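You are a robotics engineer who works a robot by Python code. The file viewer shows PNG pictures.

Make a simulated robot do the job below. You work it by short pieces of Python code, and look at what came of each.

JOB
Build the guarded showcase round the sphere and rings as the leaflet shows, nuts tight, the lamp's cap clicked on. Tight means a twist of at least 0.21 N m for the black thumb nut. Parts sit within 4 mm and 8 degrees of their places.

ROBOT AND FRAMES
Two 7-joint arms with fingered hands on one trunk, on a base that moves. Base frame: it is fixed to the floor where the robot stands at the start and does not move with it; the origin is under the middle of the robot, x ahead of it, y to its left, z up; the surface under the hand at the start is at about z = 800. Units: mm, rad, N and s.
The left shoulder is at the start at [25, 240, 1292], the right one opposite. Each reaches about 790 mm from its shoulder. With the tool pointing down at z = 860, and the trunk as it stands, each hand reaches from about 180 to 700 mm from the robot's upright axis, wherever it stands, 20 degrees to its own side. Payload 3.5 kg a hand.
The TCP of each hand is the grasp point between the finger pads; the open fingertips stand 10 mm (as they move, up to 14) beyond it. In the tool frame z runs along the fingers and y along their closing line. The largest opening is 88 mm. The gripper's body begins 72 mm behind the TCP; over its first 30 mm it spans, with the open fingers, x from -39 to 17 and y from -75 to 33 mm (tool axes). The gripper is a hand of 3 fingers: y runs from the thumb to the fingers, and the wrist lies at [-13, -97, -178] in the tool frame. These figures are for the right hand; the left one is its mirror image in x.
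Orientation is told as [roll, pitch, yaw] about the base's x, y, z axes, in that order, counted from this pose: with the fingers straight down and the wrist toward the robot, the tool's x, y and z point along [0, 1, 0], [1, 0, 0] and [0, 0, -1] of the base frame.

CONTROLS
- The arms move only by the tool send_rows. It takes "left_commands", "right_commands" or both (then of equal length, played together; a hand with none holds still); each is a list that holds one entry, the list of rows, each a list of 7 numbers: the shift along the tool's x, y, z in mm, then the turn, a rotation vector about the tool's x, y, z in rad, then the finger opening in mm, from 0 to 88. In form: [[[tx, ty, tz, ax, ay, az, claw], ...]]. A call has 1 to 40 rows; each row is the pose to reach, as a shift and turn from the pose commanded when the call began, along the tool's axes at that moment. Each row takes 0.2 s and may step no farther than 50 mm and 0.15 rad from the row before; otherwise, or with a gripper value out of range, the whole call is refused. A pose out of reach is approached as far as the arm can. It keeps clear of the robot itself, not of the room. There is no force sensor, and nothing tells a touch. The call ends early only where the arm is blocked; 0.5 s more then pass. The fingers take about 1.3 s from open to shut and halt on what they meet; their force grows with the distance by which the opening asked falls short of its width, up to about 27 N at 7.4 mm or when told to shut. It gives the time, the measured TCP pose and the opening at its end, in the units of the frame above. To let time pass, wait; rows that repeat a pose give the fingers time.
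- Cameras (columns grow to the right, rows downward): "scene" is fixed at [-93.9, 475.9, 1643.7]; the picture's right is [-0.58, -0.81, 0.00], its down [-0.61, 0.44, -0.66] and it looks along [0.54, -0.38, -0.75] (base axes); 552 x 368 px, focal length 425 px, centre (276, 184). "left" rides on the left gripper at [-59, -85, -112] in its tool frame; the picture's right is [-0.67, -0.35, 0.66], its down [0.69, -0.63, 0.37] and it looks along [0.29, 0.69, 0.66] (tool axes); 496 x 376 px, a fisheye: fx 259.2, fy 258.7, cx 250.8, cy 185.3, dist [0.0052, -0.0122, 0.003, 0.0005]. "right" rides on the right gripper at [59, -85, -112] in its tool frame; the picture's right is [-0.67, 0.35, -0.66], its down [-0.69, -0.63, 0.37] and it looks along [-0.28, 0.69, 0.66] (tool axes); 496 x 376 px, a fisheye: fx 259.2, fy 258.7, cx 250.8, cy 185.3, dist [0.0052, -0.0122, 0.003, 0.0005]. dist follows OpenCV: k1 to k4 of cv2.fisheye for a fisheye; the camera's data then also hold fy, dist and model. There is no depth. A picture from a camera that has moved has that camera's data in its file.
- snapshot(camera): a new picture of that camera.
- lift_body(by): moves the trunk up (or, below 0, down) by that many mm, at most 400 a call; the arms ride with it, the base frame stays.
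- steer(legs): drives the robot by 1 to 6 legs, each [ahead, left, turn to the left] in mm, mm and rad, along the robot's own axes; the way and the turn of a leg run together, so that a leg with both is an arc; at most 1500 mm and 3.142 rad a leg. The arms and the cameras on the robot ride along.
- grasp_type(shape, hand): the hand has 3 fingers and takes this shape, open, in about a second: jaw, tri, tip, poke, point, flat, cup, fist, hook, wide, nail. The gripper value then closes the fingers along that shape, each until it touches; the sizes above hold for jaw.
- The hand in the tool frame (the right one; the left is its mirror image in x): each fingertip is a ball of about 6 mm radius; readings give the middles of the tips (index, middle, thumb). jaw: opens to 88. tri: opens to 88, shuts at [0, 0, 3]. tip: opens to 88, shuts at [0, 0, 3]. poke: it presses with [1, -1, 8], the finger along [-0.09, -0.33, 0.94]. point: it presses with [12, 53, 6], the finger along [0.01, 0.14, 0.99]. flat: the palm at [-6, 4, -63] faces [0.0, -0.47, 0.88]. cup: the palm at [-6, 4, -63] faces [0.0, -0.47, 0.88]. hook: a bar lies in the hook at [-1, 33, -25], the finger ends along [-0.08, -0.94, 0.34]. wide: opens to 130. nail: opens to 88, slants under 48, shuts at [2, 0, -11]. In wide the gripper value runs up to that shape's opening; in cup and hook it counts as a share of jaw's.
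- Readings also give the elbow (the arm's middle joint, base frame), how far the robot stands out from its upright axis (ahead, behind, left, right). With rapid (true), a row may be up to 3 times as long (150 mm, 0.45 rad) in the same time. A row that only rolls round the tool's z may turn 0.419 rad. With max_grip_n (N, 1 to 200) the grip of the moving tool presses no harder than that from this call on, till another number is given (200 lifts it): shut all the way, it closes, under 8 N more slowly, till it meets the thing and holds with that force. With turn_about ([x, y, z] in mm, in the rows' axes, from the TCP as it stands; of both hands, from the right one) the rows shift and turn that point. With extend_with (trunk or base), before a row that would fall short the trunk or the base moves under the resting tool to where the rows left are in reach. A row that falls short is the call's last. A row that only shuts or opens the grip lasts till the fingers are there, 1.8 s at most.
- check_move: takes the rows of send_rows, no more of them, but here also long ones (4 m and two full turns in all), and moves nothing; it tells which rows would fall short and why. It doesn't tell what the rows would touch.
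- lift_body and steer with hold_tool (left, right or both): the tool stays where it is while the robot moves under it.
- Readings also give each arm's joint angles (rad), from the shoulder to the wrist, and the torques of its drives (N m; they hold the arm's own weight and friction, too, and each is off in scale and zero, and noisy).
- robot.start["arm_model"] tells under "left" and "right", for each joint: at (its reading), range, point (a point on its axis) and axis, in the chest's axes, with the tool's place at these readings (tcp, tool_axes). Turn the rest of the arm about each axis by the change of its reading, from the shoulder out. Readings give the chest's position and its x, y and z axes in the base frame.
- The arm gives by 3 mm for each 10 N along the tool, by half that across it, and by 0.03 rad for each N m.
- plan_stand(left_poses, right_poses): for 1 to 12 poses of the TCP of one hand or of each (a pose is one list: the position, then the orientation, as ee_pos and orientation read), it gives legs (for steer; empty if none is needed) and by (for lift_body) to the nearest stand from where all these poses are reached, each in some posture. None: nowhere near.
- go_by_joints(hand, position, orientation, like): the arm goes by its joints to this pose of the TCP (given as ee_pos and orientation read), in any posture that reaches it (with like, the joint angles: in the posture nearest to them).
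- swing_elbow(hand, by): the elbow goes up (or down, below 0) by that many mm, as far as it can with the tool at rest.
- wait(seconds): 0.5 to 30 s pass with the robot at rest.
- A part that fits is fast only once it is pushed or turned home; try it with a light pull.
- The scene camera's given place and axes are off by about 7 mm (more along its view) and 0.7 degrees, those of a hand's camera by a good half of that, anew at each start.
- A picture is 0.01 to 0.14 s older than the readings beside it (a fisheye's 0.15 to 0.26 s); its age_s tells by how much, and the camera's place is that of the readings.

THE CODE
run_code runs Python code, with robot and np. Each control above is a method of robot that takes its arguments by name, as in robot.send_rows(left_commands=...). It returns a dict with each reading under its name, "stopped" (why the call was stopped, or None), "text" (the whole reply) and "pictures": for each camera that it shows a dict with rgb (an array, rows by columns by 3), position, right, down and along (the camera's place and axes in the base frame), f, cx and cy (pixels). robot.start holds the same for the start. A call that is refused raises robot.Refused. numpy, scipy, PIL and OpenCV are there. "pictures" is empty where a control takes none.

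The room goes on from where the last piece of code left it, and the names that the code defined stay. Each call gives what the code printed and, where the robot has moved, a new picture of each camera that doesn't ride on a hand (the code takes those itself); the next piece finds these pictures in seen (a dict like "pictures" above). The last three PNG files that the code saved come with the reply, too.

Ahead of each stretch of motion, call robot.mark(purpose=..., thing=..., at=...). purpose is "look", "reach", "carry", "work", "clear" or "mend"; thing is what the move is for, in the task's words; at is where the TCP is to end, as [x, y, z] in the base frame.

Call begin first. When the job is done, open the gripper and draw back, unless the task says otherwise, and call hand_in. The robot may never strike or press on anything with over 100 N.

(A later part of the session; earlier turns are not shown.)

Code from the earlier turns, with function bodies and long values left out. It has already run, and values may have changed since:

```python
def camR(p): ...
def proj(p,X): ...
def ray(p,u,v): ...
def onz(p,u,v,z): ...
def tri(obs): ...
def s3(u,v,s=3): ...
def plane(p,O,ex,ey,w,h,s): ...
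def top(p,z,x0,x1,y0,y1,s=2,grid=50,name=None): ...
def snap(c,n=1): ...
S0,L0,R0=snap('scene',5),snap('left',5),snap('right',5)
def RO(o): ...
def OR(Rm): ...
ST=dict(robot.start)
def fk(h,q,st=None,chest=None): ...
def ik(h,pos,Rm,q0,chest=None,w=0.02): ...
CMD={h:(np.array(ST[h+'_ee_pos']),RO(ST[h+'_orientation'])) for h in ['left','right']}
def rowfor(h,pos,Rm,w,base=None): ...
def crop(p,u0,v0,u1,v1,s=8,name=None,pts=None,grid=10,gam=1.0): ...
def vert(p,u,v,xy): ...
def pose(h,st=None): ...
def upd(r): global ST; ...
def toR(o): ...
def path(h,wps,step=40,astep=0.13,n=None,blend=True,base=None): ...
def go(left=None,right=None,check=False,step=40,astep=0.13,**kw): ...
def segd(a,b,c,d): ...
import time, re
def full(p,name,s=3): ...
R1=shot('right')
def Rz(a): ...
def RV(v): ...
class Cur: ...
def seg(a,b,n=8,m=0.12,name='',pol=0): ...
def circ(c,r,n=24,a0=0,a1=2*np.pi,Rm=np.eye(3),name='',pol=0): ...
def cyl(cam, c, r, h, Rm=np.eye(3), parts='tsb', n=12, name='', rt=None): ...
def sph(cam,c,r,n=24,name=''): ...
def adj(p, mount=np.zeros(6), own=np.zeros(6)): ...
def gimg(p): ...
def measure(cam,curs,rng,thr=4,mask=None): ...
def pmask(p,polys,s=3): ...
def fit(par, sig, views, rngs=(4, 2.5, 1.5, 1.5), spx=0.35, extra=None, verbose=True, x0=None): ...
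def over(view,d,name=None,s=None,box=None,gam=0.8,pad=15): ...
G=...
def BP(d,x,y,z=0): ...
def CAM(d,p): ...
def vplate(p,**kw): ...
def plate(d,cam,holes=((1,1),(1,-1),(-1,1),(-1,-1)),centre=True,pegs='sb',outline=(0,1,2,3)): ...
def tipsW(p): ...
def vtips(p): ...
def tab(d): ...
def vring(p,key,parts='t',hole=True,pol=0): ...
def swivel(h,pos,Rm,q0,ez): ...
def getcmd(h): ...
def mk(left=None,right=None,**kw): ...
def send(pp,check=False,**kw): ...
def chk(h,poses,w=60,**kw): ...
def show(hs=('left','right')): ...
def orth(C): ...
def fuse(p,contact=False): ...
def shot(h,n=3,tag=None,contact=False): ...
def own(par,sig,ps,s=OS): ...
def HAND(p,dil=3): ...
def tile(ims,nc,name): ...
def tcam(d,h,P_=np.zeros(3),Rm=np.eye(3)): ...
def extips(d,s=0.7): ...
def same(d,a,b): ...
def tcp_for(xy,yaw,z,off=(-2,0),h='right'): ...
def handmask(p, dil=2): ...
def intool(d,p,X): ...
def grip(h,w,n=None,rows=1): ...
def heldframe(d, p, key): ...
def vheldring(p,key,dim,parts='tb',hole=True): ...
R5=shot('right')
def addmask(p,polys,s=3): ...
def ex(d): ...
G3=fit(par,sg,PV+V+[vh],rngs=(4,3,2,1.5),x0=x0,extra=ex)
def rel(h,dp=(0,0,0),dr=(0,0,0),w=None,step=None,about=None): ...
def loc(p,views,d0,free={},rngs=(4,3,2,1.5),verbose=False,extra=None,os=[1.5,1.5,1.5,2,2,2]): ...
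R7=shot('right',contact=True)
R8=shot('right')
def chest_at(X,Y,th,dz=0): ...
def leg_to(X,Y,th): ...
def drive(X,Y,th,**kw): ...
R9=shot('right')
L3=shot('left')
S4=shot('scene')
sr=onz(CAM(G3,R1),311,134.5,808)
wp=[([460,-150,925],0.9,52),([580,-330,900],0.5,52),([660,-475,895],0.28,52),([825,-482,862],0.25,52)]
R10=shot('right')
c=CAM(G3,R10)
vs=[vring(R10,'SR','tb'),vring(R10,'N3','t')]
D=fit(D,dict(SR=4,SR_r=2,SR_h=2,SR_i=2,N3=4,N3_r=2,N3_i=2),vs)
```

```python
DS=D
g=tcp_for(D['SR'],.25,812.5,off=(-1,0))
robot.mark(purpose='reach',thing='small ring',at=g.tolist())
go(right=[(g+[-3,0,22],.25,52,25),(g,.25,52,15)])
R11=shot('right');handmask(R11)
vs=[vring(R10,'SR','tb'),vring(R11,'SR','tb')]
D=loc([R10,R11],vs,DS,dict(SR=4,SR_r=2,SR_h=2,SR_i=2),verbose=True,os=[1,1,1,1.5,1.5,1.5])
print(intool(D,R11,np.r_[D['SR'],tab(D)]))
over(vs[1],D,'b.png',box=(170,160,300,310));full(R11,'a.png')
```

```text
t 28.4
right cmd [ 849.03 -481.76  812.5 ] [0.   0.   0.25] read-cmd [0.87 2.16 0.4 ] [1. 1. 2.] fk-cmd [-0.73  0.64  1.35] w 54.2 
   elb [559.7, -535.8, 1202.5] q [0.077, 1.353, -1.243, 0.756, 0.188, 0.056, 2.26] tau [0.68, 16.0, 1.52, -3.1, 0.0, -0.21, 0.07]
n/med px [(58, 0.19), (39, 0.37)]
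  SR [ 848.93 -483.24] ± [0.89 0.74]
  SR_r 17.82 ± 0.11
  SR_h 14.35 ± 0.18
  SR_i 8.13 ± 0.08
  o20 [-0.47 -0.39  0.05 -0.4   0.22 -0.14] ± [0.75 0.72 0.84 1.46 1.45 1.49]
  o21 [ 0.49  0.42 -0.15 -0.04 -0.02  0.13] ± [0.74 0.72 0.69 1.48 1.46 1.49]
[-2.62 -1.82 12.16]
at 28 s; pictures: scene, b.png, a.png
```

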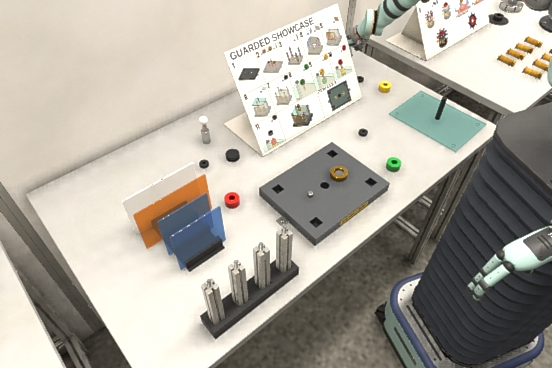

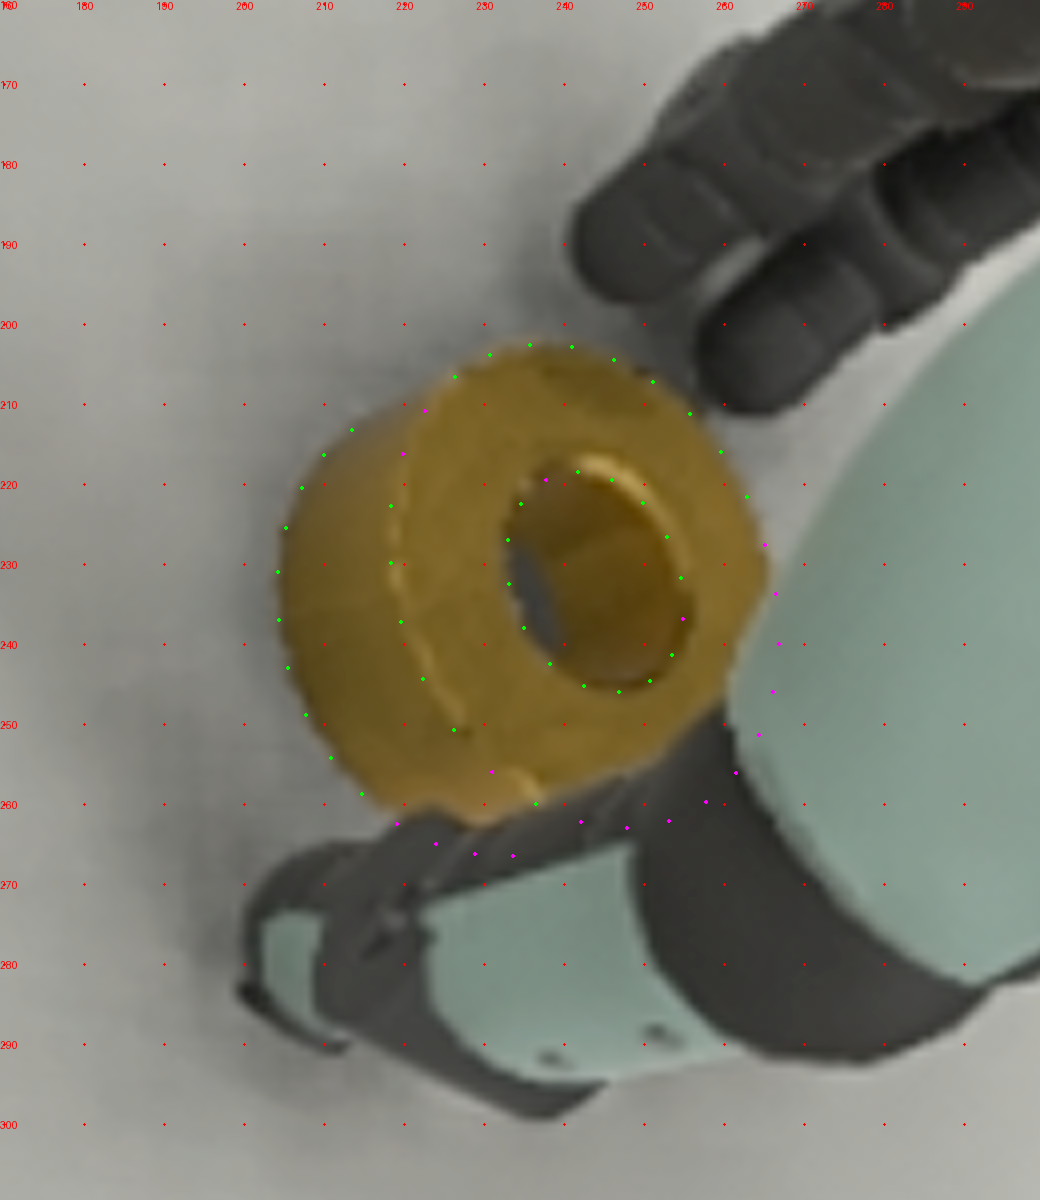

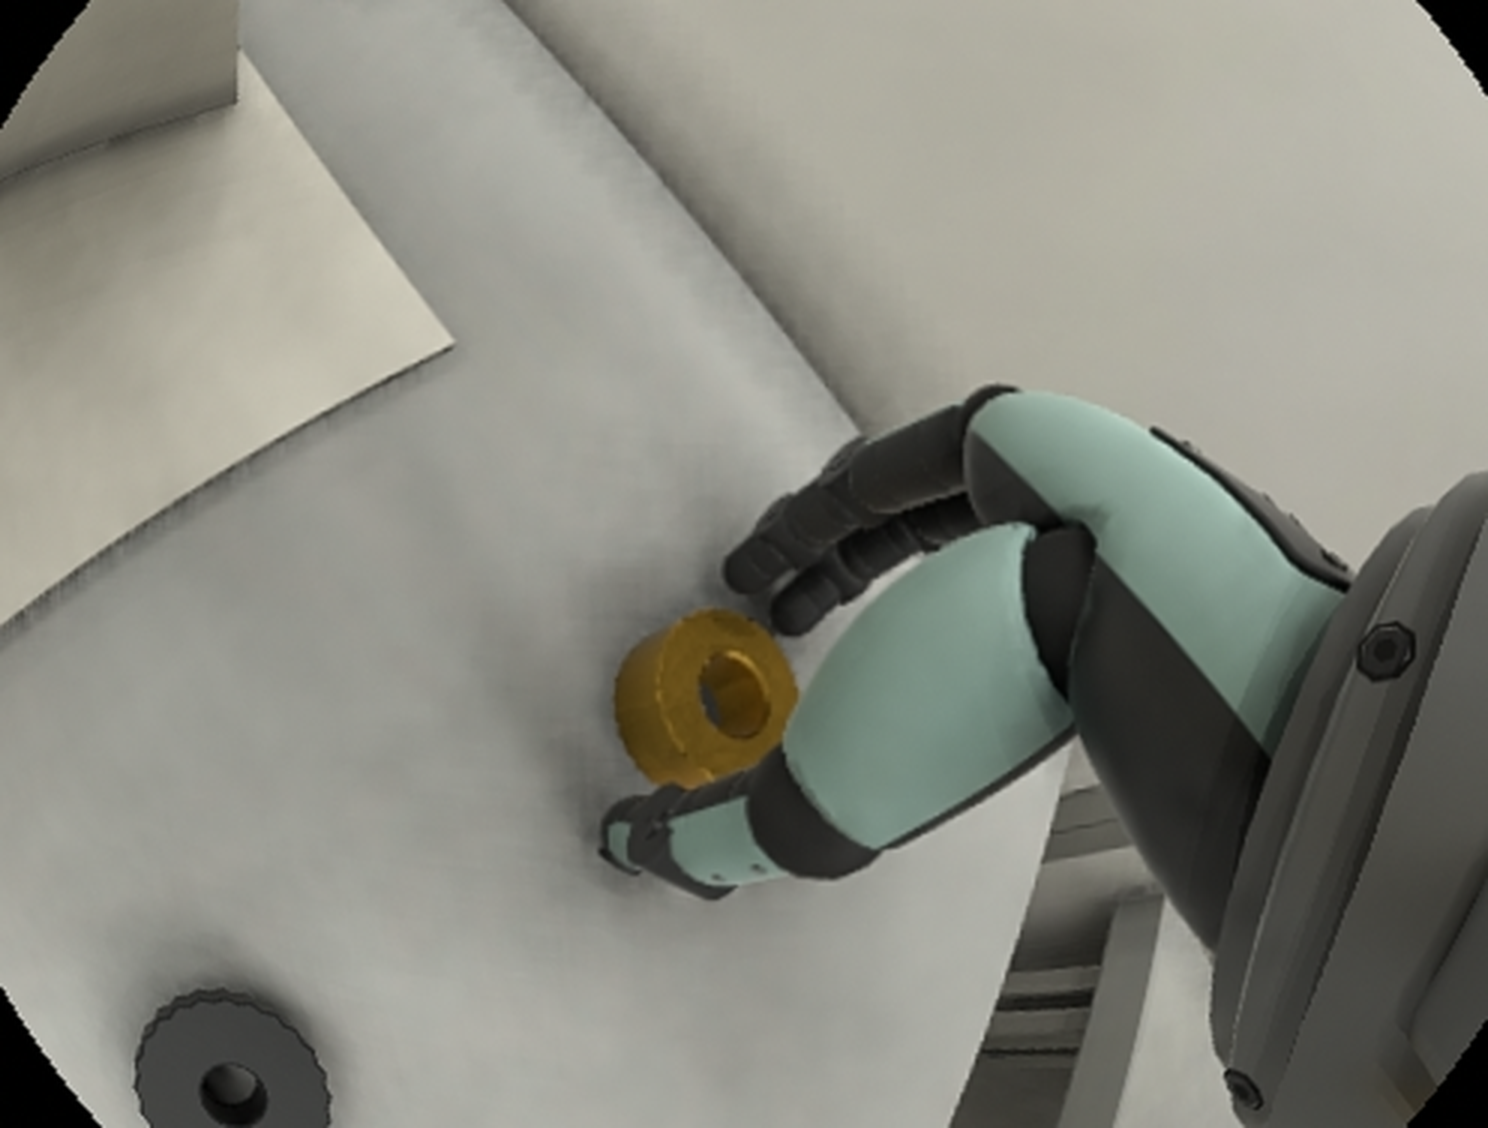

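```python
DS=D
grip('right',0,16)
robot.mark(purpose='carry',thing='small ring',at=[411,3,843])
p0=CMD['right'][0]
go(right=[(p0+[-3,0,25],.27,0,22),([815,-490,885],.55,0)])
R12=shot('right');handmask(R12);full(R12,'a.png')
wp=[([660,-470,900],.55),([580,-330,895],.7),([480,-130,885],1.0),(tcp_for(BP(G3,0,G3['py'])[:2],1.2,864,off=(-1,0)),1.2,0,30)]
go(right=wp,check=True)
```

```text
grip right 25.8 [[5.9, 17.7, 4.0], [-9.2, 19.1, 3.2], [0.7, -22.5, 3.5]]
t 32.0
right cmd [ 815. -490.  885.] [0.   0.   0.55] read-cmd [-1.4  1.5  1.6] [ 1.  3. -4.] fk-cmd [-1.5  -0.23  1.56] w 25.7 
   elb [552.6, -610.2, 1277.5] q [-0.579, 1.541, -0.449, 1.175, 0.051, 0.091, 1.977] tau [-0.65, 13.57, 2.76, -2.65, -0.08, 0.01, 0.1]
20 rows: every row is in reach
right fingertips at the last pose, as now bent (base frame): [[413.0, 22.0, 860.0], [427.0, 17.0, 861.0], [402.0, -18.0, 861.0]]
at 32 s; pictures: scene, a.png
```

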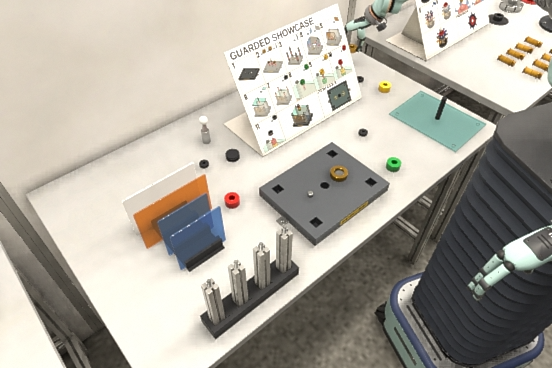

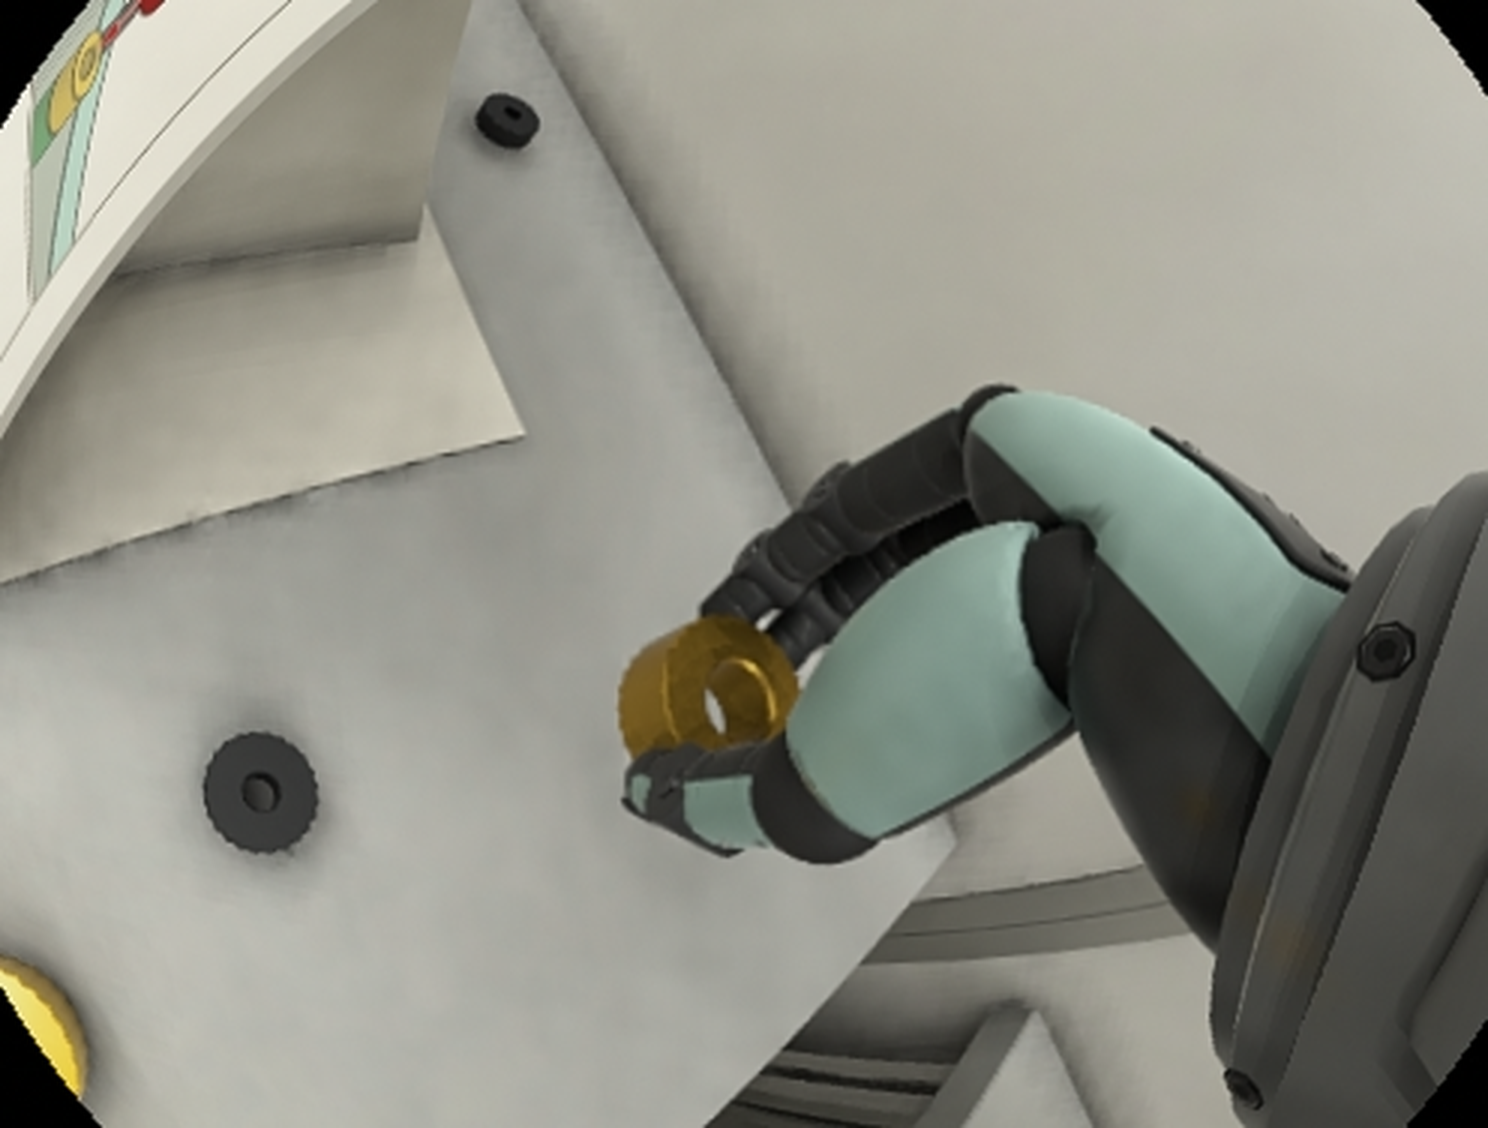

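```python
go(right=wp,step=45)
R13=shot('right');handmask(R13)
D=dict(DS);D['bh']=G3['bh'];D.update(H=np.array([-2,-2.5,12.5]),H_a=np.zeros(2))
vs=[vplate(R13,pegs=''),vheldring(R13,'H','SR')]
D=loc(R13,vs,D,dict(H=[1.5,1.5,1],H_a=60),verbose=True,rngs=(6,4,3,2,1.5))
c,Rm=heldframe(D,R13,'H');print('ring',c,Rm[:,2],'peg',BP(D,0,D['py']))
over(vs[0],D,'a.png',box=(0,0,496,376));over(vs[1],D,'b.png',box=(170,160,300,310))
```

```text
t 36.6
right cmd [410.68   3.3  864.  ] [0.  0.  1.2] read-cmd [ 0.52  0.9  -0.1 ] [-3. -3. -5.] fk-cmd [-0.26 -1.17  2.08] w 25.8 
   elb [471.3, -362.0, 1088.6] q [0.525, 0.67, -0.723, 1.499, 0.67, -1.223, 1.25] tau [10.06, 6.16, 4.63, 3.49, -0.34, 0.25, 0.11]
n/med px [(75, 0.18), (28, 0.27)]
  H [-3.98 -3.71 11.51] ± [0.25 0.54 0.62]
  H_a [27.53 63.09] ± [14.76  9.84]
  o23 [-2.58  0.93  1.21 -3.61 -0.52  0.86] ± [0.21 0.24 0.18 1.26 1.21 0.85]
ring [410.71  -0.21 853.29] [0.07 0.01 1.  ] peg [411.61   2.94 830.42]
at 37 s; pictures: scene, a.png, b.png
```

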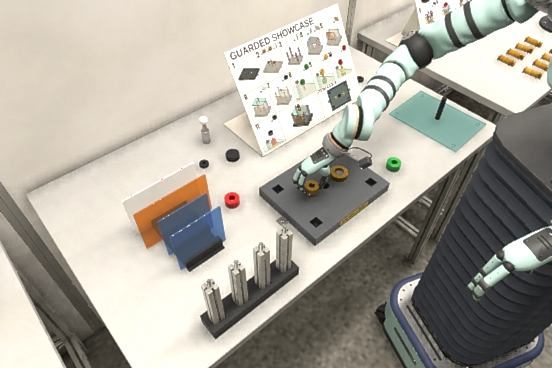

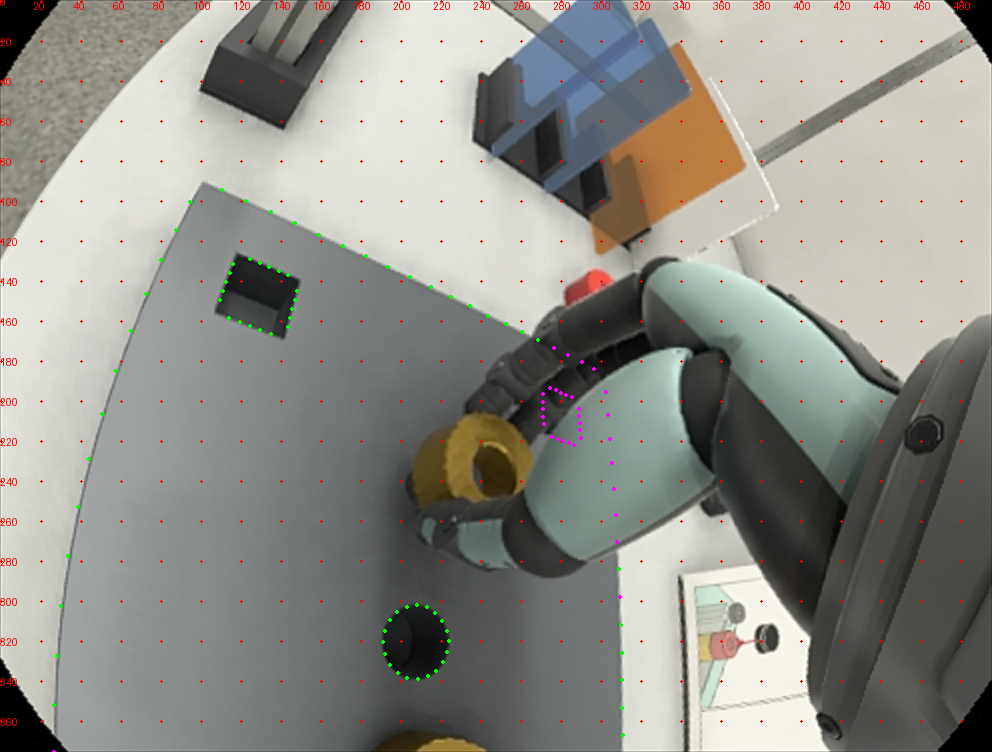

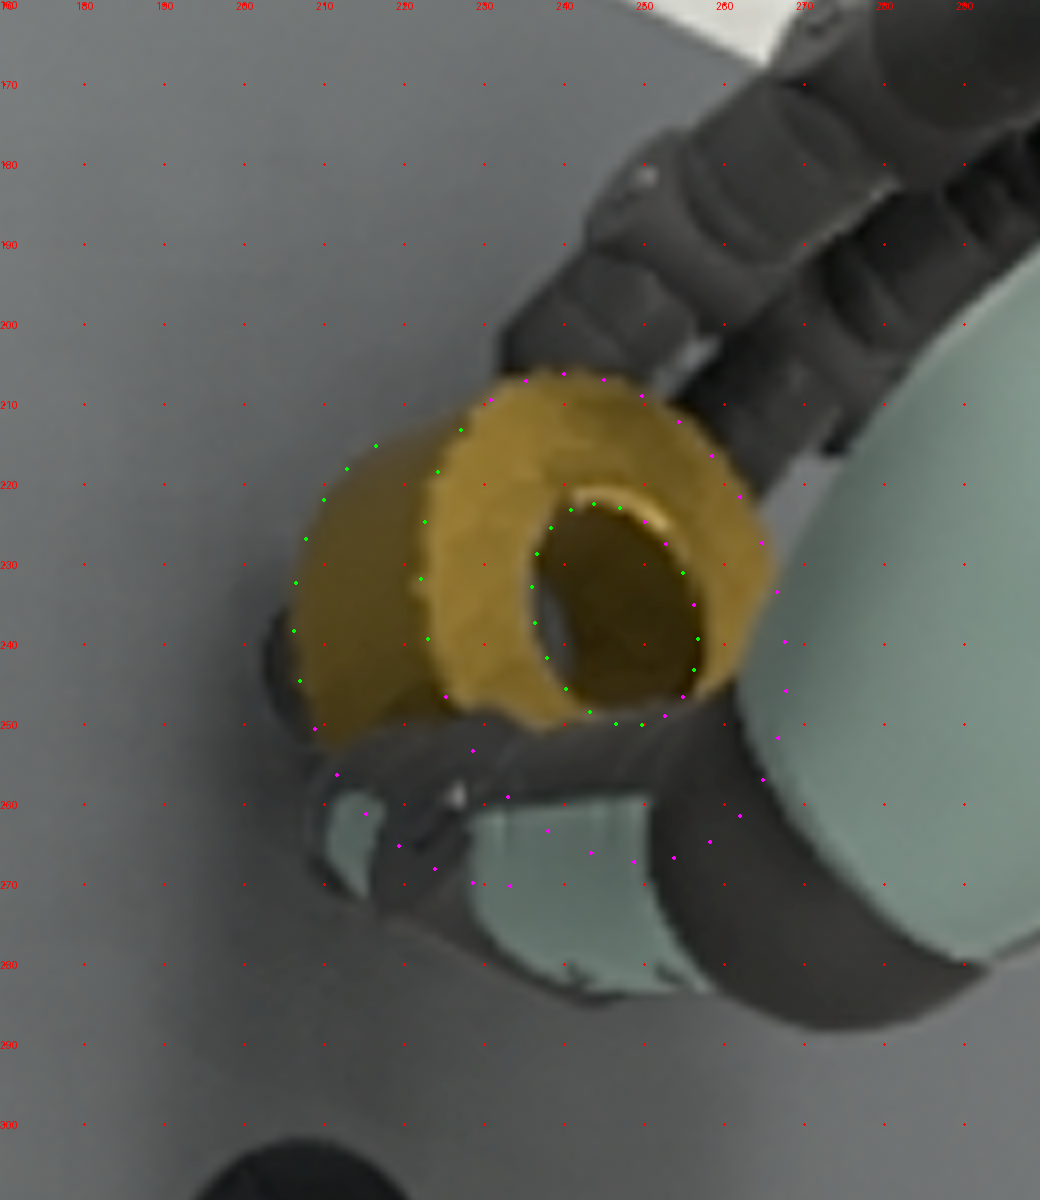

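```python
S5=shot('scene',5)
par=dict(G);par.update({k:G3[k] for k in G if k[0] not in 'om'});par.update(hy=100.,hx=70.,ba=135.,bb=105.,bh=30.)
sg=dict(B=10,psi=.05,ba=.5,bb=.5,hy=.3,hx=.2,hs=1,rc=1,py=2,rs=1,rb=1,ph=3,bh=.5,mleft=[3,3,3,6,6,6],mright=[3,3,3,6,6,6],mscene=[6,6,12,10,10,10])
OS=[1,1,1,1.5,1.5,1.5]
own(par,sg,[R0,R1,L0,R5,R7,R8,R9,R13,L3],OS)
pmask(S4,[[(1050,500),(1120,450),(1220,380),(1220,560),(1090,580)]])
PV=[vplate(R0),vplate(R1),vplate(L0),vplate(S4,pegs='s',holes=[(1,1),(-1,1),(1,-1)]),vplate(R5,holes=[(1,1),(-1,1),(-1,-1)],pegs='s'),vplate(R7,holes=[(1,1),(-1,1),(-1,-1)],pegs='s'),vplate(R8,pegs='s'),
    vplate(R9,holes=[(1,-1),(-1,1),(-1,-1)],pegs='',centre=False,outline=(1,3)),vplate(R13,pegs=''),vplate(L3,holes=[(1,1),(-1,1)],pegs='',centre=False,outline=(0,1,3))]
x0=dict(G3);x0['o%d'%R13['id']]=D['o%d'%R13['id']]
t0=time.time();G4=fit(par,sg,PV,rngs=(4,2.5,1.5),x0=x0,extra=extips);print(time.time()-t0,extips(G4))
over(PV[3],G4,'a.png');over(PV[-1],G4,'b.png');crop(S5,285,160,335,210,16,'c.png')
```

```text
n/med px [(156, 0.11), (145, 0.09), (111, 0.11), (160, 0.12), (148, 0.19), (143, 0.13), (148, 0.1), (80, 0.11), (75, 0.12), (70, 0.17)]
  B [418.18 -48.51 829.52] ± [0.68 0.47 0.85]
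  psi 0.0946 ± 0.002
  ba 135.03 ± 0.2
  bb 105.19 ± 0.15
  hy 99.98 ± 0.14
  hx 70.08 ± 0.1
  hs 12.2 ± 0.029
  rc 12.25 ± 0.036
  py 51.94 ± 0.12
  rs 6.22 ± 0.1
  rb 11.14 ± 0.16
  ph 10.65 ± 0.17
  bh 29.57 ± 0.25
  mleft [-0.21 -2.32  2.2   0.83 -0.04 -0.66] ± [0.73 0.59 1.37 2.72 3.11 1.74]
  mright [ 2.56  2.69  1.88 -1.64 -5.04  4.22] ± [0.37 0.38 0.86 1.47 1.07 1.45]
  mscene [  3.09   0.27 -18.85   4.86   1.11  -3.5 ] ± [3.   2.92 2.05 2.64 2.65 2.34]
  o2 [ 0.13  0.04 -0.59 -0.23  0.41  0.2 ] ± [0.61 0.63 0.5  1.17 1.27 0.85]
  o3 [-0.26 -1.19  0.05 -0.85  0.44 -0.23] ± [0.64 0.58 0.54 1.03 1.16 0.88]
  o1 [ 0.01 -0.27 -0.94 -0.02  0.31  2.08] ± [0.8  0.67 0.74 1.31 1.38 1.26]
  o12 [ 0.29  0.31  0.28  1.95 -0.27 -0.34] ± [0.42 0.42 0.41 0.92 0.94 0.75]
  o14 [-0.83  0.09 -0.11  1.    1.05  1.02] ± [0.41 0.41 0.42 0.87 0.91 0.72]
  o15 [-0.12  0.1   1.16  0.48 -0.06  0.59] ± [0.48 0.58 0.41 1.02 1.14 0.78]
  o17 [ 0.48  0.26 -0.33  0.44 -1.17 -1.75] ± [0.49 0.67 0.51 1.22 1.1  0.96]
  o23 [-0.32  0.67  0.   -1.42 -0.3   0.49] ± [0.49 0.52 0.42 1.14 1.09 0.9 ]
  o18 [ 0.73  0.    0.41  0.09 -0.35 -2.3 ] ± [0.8  0.83 0.88 1.41 1.31 1.28]
52.2699990272522 [ 0.16  0.6  -0.34 -0.31 -0.59  0.71  0.12 -0.56]
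at 37 s; pictures: a.png, b.png, c.png
```

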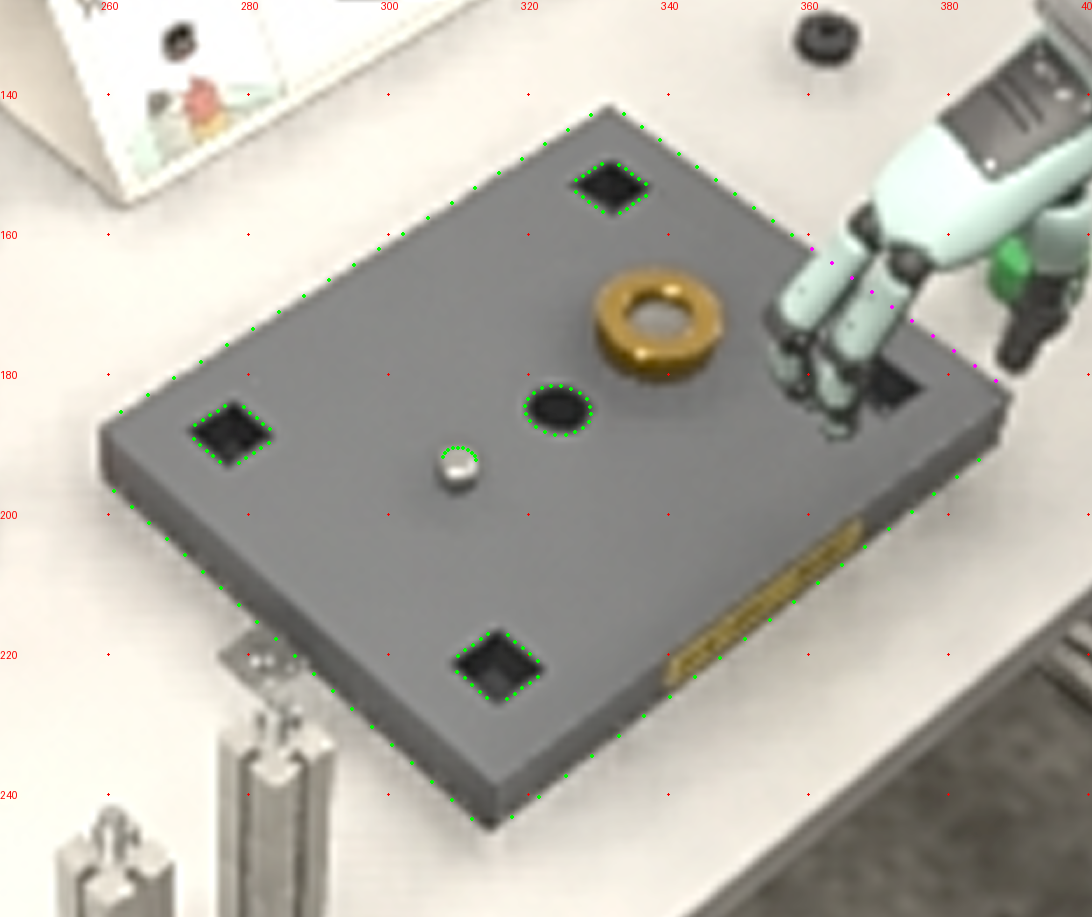

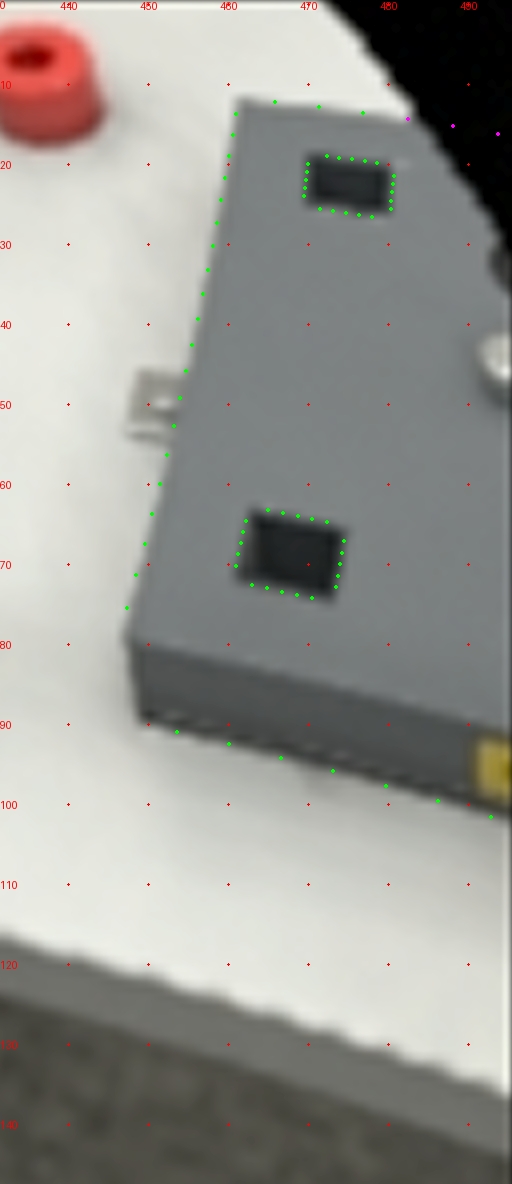

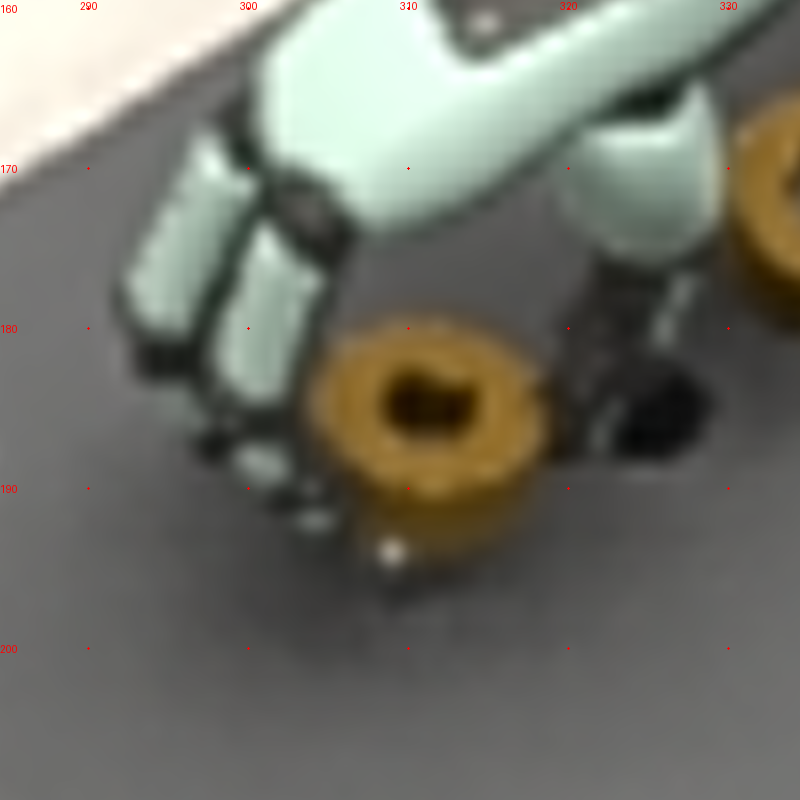

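```python
GG=G4
D=dict(G4);D.update({k:DS[k] for k in DS if k.startswith('SR') or k.startswith('N3')})
D=loc([R10,R11],[vring(R10,'SR','tb'),vring(R11,'SR','tb')],D,dict(SR=4,SR_r=2,SR_h=2,SR_i=2),verbose=True,os=OS)
print(intool(D,R11,np.r_[D['SR'],tab(D)]))
def vheld(p,ph,key,model):
    # picture p of a thing held by the hand whose own picture is ph
    def v(d):
        cam=CAM(d,p);c,Rm=heldframe(d,ph,key);return cam,model(d,cam,c,Rm)
    return v
def mring(dim,parts='tb',hole=True,pol=False):
    def m(d,cam,c,Rm):
        o=cyl(cam,c,d[dim+'_r'],d[dim+'_h'],Rm,parts=parts,n=14)
        if pol:o[0].pol=1
        if hole:o.append(circ(c+Rm[:,2]*d[dim+'_h'],d[dim+'_i'],20,Rm=Rm,pol=-1 if pol else 0))
        return o
    return m
handmask(R13,dil=0);R13['mask'][200:226,228:268]=False
D.update(H=np.array([-3.5,-3,12.5]),H_a=np.array([20,40.]))
vs=[vplate(R13,pegs=''),vheld(R13,R13,'H',mring('SR')),vheld(S5,R13,'H',mring('SR','t',pol=True))]
for k in(2,3):
    D1=loc(R13,vs[:k],D,dict(H=[2,2,2],H_a=60),verbose=True,rngs=(3,2,1.5),os=OS)
    c,Rm=heldframe(D1,R13,'H');print('ring',c,np.round(Rm[:,2]*1000),'peg',BP(D1,0,D1['py']))
over(vs[1],D1,'a.png',box=(170,160,300,310));over(vs[2],D1,'b.png')
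```

```text
n/med px [(58, 0.19), (39, 0.34)]
  SR [ 849.11 -482.93] ± [0.88 0.74]
  SR_r 17.88 ± 0.11
  SR_h 14.43 ± 0.18
  SR_i 8.15 ± 0.08
  o20 [-0.45 -0.33  0.09 -0.38  0.19 -0.12] ± [0.75 0.72 0.84 1.46 1.45 1.49]
  o21 [ 0.44  0.31 -0.22 -0.07  0.01  0.1 ] ± [0.74 0.72 0.69 1.48 1.46 1.49]
[-2.26 -1.48 12.44]
n/med px [(76, 0.12), (42, 0.33)]
  H [-3.03 -4.57  9.87] ± [0.23 0.45 0.5 ]
  H_a [19.75 54.25] ± [10.72  8.8 ]
  o23 [-0.33  0.67  0.   -1.42 -0.31  0.49] ± [0.17 0.2  0.14 1.04 0.98 0.74]
ring [411.77  -0.67 853.82] [ 55.   3. 998.] peg [413.28   3.2  829.52]
n/med px [(76, 0.11), (41, 0.44), (48, 0.3)]
  H [-3.78 -2.72 11.96] ± [0.17 0.25 0.24]
  H_a [-1.   66.33] ± [9.77 8.46]
  o23 [-0.31  0.71 -0.   -1.55 -0.27  0.51] ± [0.17 0.2  0.14 1.04 0.97 0.74]
ring [413.16   0.79 851.71] [ 59. -20. 998.] peg [413.28   3.2  829.52]
at 37 s; pictures: a.png, b.png
```

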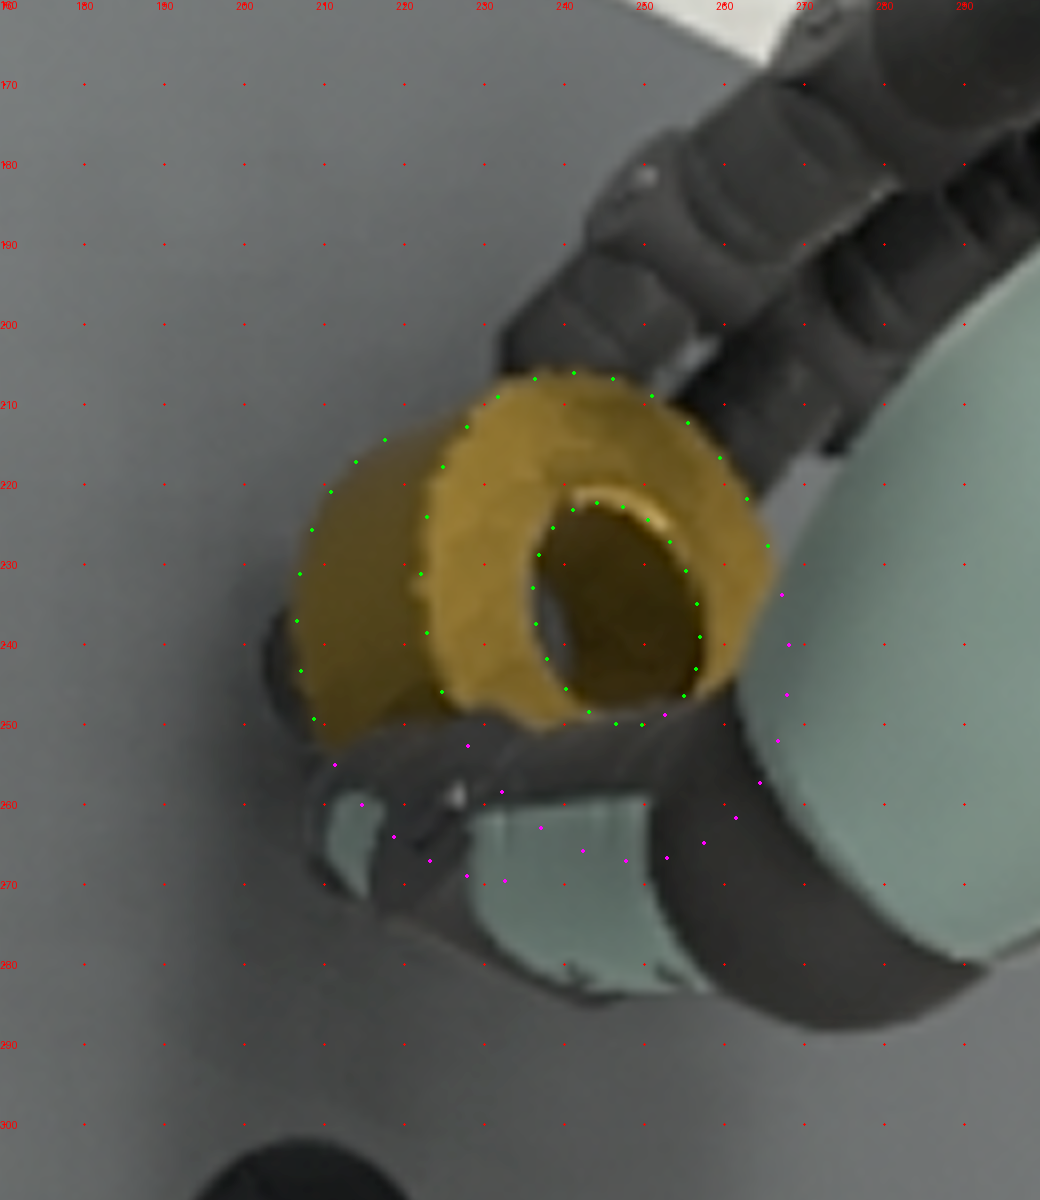

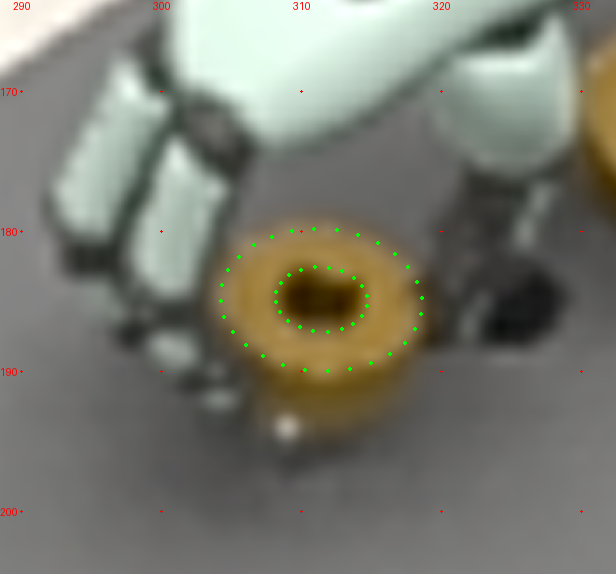

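```python
def align(h,c,ax,target,gain=1.0,w=None,step=10,yaw=0):
    rv=np.cross(ax,[0,0,1.])*gain+[0,0,yaw]
    return rel(h,np.array(target)-c,rv,w,step,about=c)
pg=BP(D1,0,D1['py'])
go(right=[align('right',c,np.array([.056,-.012,1]),[pg[0],pg[1],842.5])])
R14=shot('right');S6=shot('scene',5);handmask(R14,dil=0);R14['mask'][200:226,228:268]=False
vs=[vplate(R14,pegs=''),vheld(R14,R14,'H',mring('SR')),vheld(S6,R14,'H',mring('SR','t',pol=True))]
D2=loc(R14,vs,D1,dict(H=[.5,.5,.5],H_a=20),verbose=True,rngs=(3,2,1.5),os=OS)
c,Rm=heldframe(D2,R14,'H');print('ring',c,np.round(Rm[:,2]*1000),'peg',pg)
over(vs[1],D2,'a.png',box=(170,160,300,310))
```

```text
t 37.2
right cmd [410.12   5.86 854.6 ] [-0.06 -0.01  1.2 ] read-cmd [ 1.08  1.04 -1.3 ] [ 2.  5. -7.] fk-cmd [ 0.01 -0.45  2.  ] w 25.8 
   elb [462.4, -354.7, 1084.2] q [0.536, 0.637, -0.744, 1.459, 0.611, -1.236, 1.262] tau [9.74, 5.68, 4.62, 3.49, -0.4, 0.07, 0.13]
n/med px [(74, 0.15), (38, 0.43), (48, 0.18)]
  H [-3.82 -2.35 12.45] ± [0.16 0.21 0.21]
  H_a [-1.26 68.97] ± [8.98 8.41]
  o25 [-0.58  0.23  0.72 -2.17  1.8  -0.01] ± [0.16 0.19 0.14 1.03 0.97 0.77]
ring [413.39   3.19 842.07] [  14.  -12. 1000.] peg [413.28   3.2  829.52]
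at 37 s; pictures: scene, a.png
```

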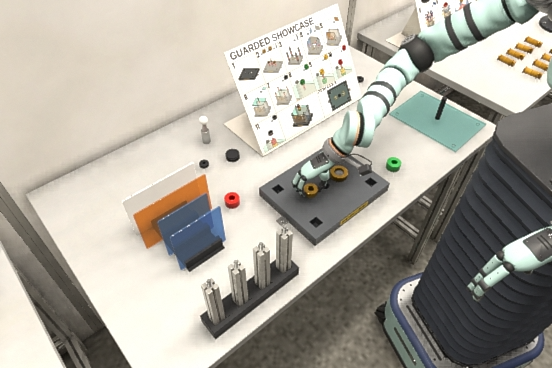

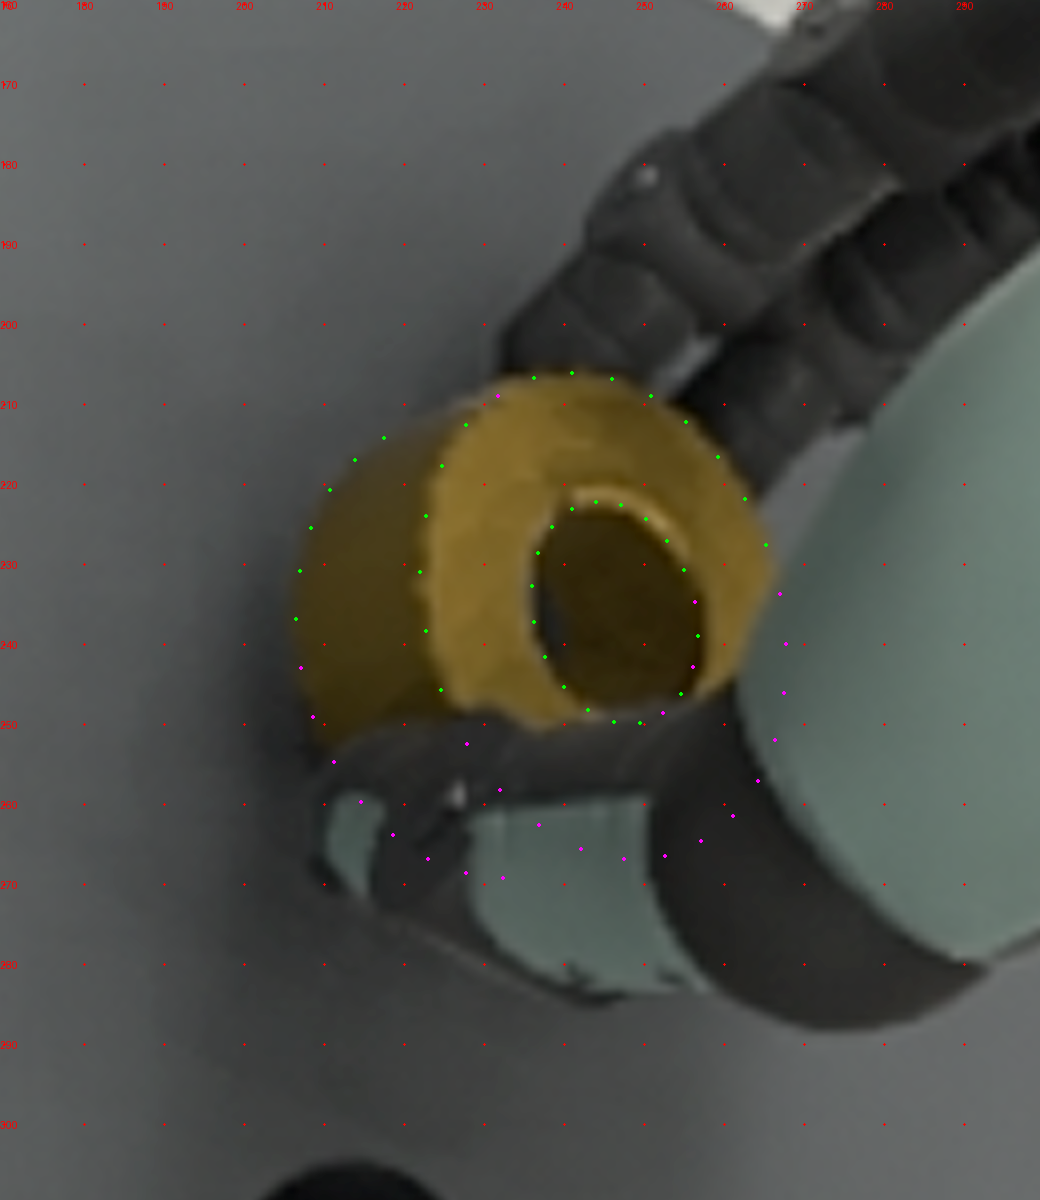

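```python
go(right=[rel('right',(0,0,-14.2),(-.006,-.007,0),step=5)])
R15=shot('right',contact=True);S7=shot('scene',5);handmask(R15,dil=0);R15['mask'][200:226,228:268]=False
vs=[vplate(R15,pegs=''),vheld(R15,R15,'H',mring('SR')),vheld(S7,R15,'H',mring('SR','t',pol=True))]
D3=loc(R15,vs,D2,dict(H=[.7,.7,1],H_a=30),verbose=True,rngs=(3,2,1.5),os=OS)
c,Rm=heldframe(D3,R15,'H');print('ring',c,np.round(Rm[:,2]*1000),'peg',pg)
over(vs[1],D3,'a.png',box=(170,160,300,310))
```

```text
t 38.2
right cmd [410.12   5.86 840.4 ] [-0.07 -0.01  1.2 ] read-cmd [ 1.68 -0.26  1.7 ] [ 4.  5. -5.] fk-cmd [ 2.15 -0.08  3.37] w 25.1 
   elb [458.5, -353.7, 1081.3] q [0.534, 0.621, -0.754, 1.419, 0.585, -1.206, 1.253] tau [8.84, 4.34, 3.45, 2.43, -0.17, 0.0, 0.03]
n/med px [(73, 0.09), (41, 0.39), (48, 0.17)]
  H [-3.4  -2.35 12.22] ± [0.16 0.22 0.22]
  H_a [-8.88 65.06] ± [10.22  8.57]
  o27 [-1.2   0.97  0.68 -2.19 -0.67 -0.  ] ± [0.13 0.17 0.13 0.97 0.9  0.73]
ring [413.34   3.45 831.11] [  -1.  -15. 1000.] peg [413.28   3.2  829.52]
at 38 s; pictures: scene, a.png
```

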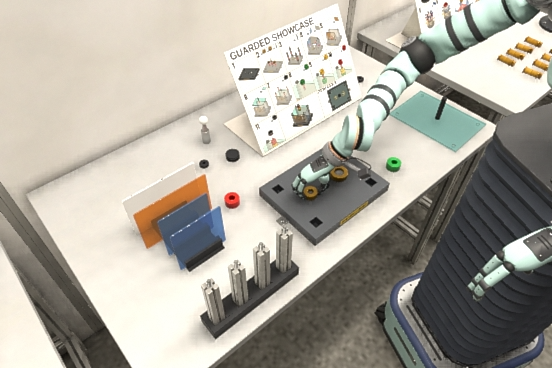

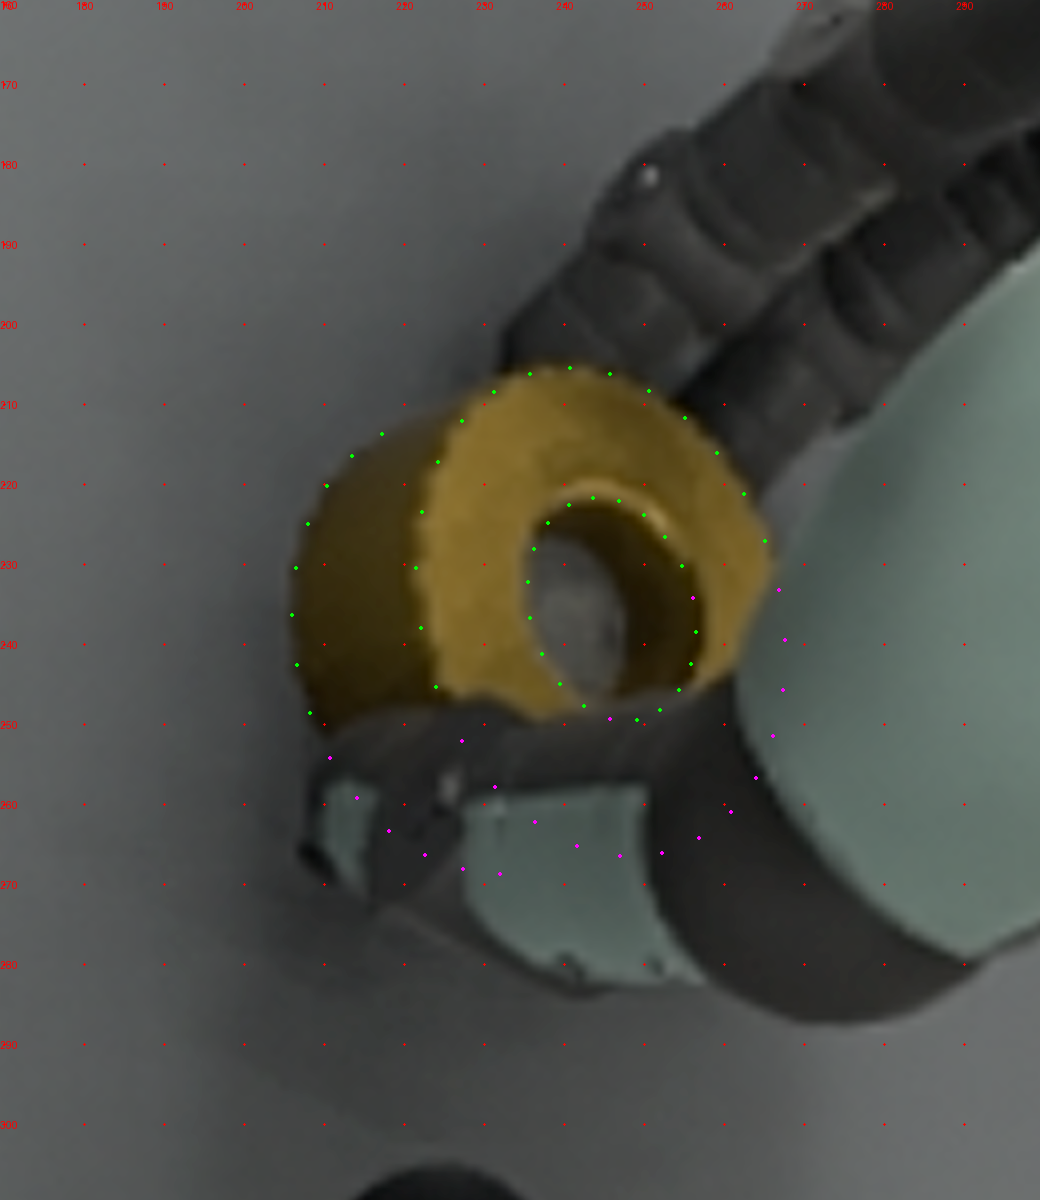

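```python
def robpose(p,yaw):
    x,y,t=ST['robot x, y, heading'];return np.array([x,y,0])+Rz(t)@np.array(p,float),yaw+t
pk,yk=robpose([450,-330,1000],1.1)
p0,Rm0=CMD['right']
wp=[(p0+[0,0,28],Rm0,46,25),(pk,yk,46)]
go(right=wp,check=True)
robot.mark(purpose='clear',thing='small ring',at=pk.tolist())
send({'right':[(p0+[0,0,1.5],Rm0,36.),(p0+[0,0,2.5],Rm0,46.),(p0+[0,0,3],Rm0,46.)]})
go(right=wp)
S8=shot('scene',5);full(S8,'a.png')
cs=CAM(G4,S4);x,y,t=ST['robot x, y, heading']
for z in(950,1000,1050,1100):
    print(z,[np.round(Rz(-t)@(onz(cs,*s3(*uv),z)-[x,y,0]))[:2].tolist() for uv in[(1656,305),(1560,333),(1520,347),(1490,375),(1484,400),(1500,430),(1560,480),(1656,550)]])
```

```text
12 rows: every row is in reach
right fingertips at the last pose, as now bent (base frame): [[456.0, -85.0, 997.0], [464.0, -73.0, 997.0], [489.0, -107.0, 997.0]]
t 42.2
right cmd [ 472.27  -92.54 1000.  ] [0.   0.   2.41] read-cmd [ 0.83 -0.16  0.6 ] [-0.  3.  2.] fk-cmd [ 0.67 -1.24  2.44] w 46.7 
   elb [571.8, -432.0, 1226.1] q [0.574, 1.285, -0.7, 1.653, 2.136, -1.119, -0.565] tau [8.04, 11.07, 6.14, 0.73, 0.19, 0.21, 0.07]
950 [[-171.0, -234.0], [-61.0, -232.0], [-15.0, -229.0], [35.0, -208.0], [61.0, -183.0], [73.0, -149.0], [68.0, -86.0], [53.0, -1.0]]
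1000 [[-99.0, -191.0], [3.0, -189.0], [47.0, -186.0], [93.0, -166.0], [117.0, -144.0], [129.0, -112.0], [124.0, -53.0], [110.0, 25.0]]
1050 [[-26.0, -148.0], [68.0, -146.0], [108.0, -144.0], [151.0, -125.0], [173.0, -104.0], [184.0, -75.0], [180.0, -20.0], [167.0, 52.0]]
1100 [[47.0, -105.0], [133.0, -103.0], [170.0, -101.0], [209.0, -84.0], [230.0, -65.0], [239.0, -38.0], [235.0, 12.0], [223.0, 79.0]]
at 42 s; pictures: scene, a.png
```

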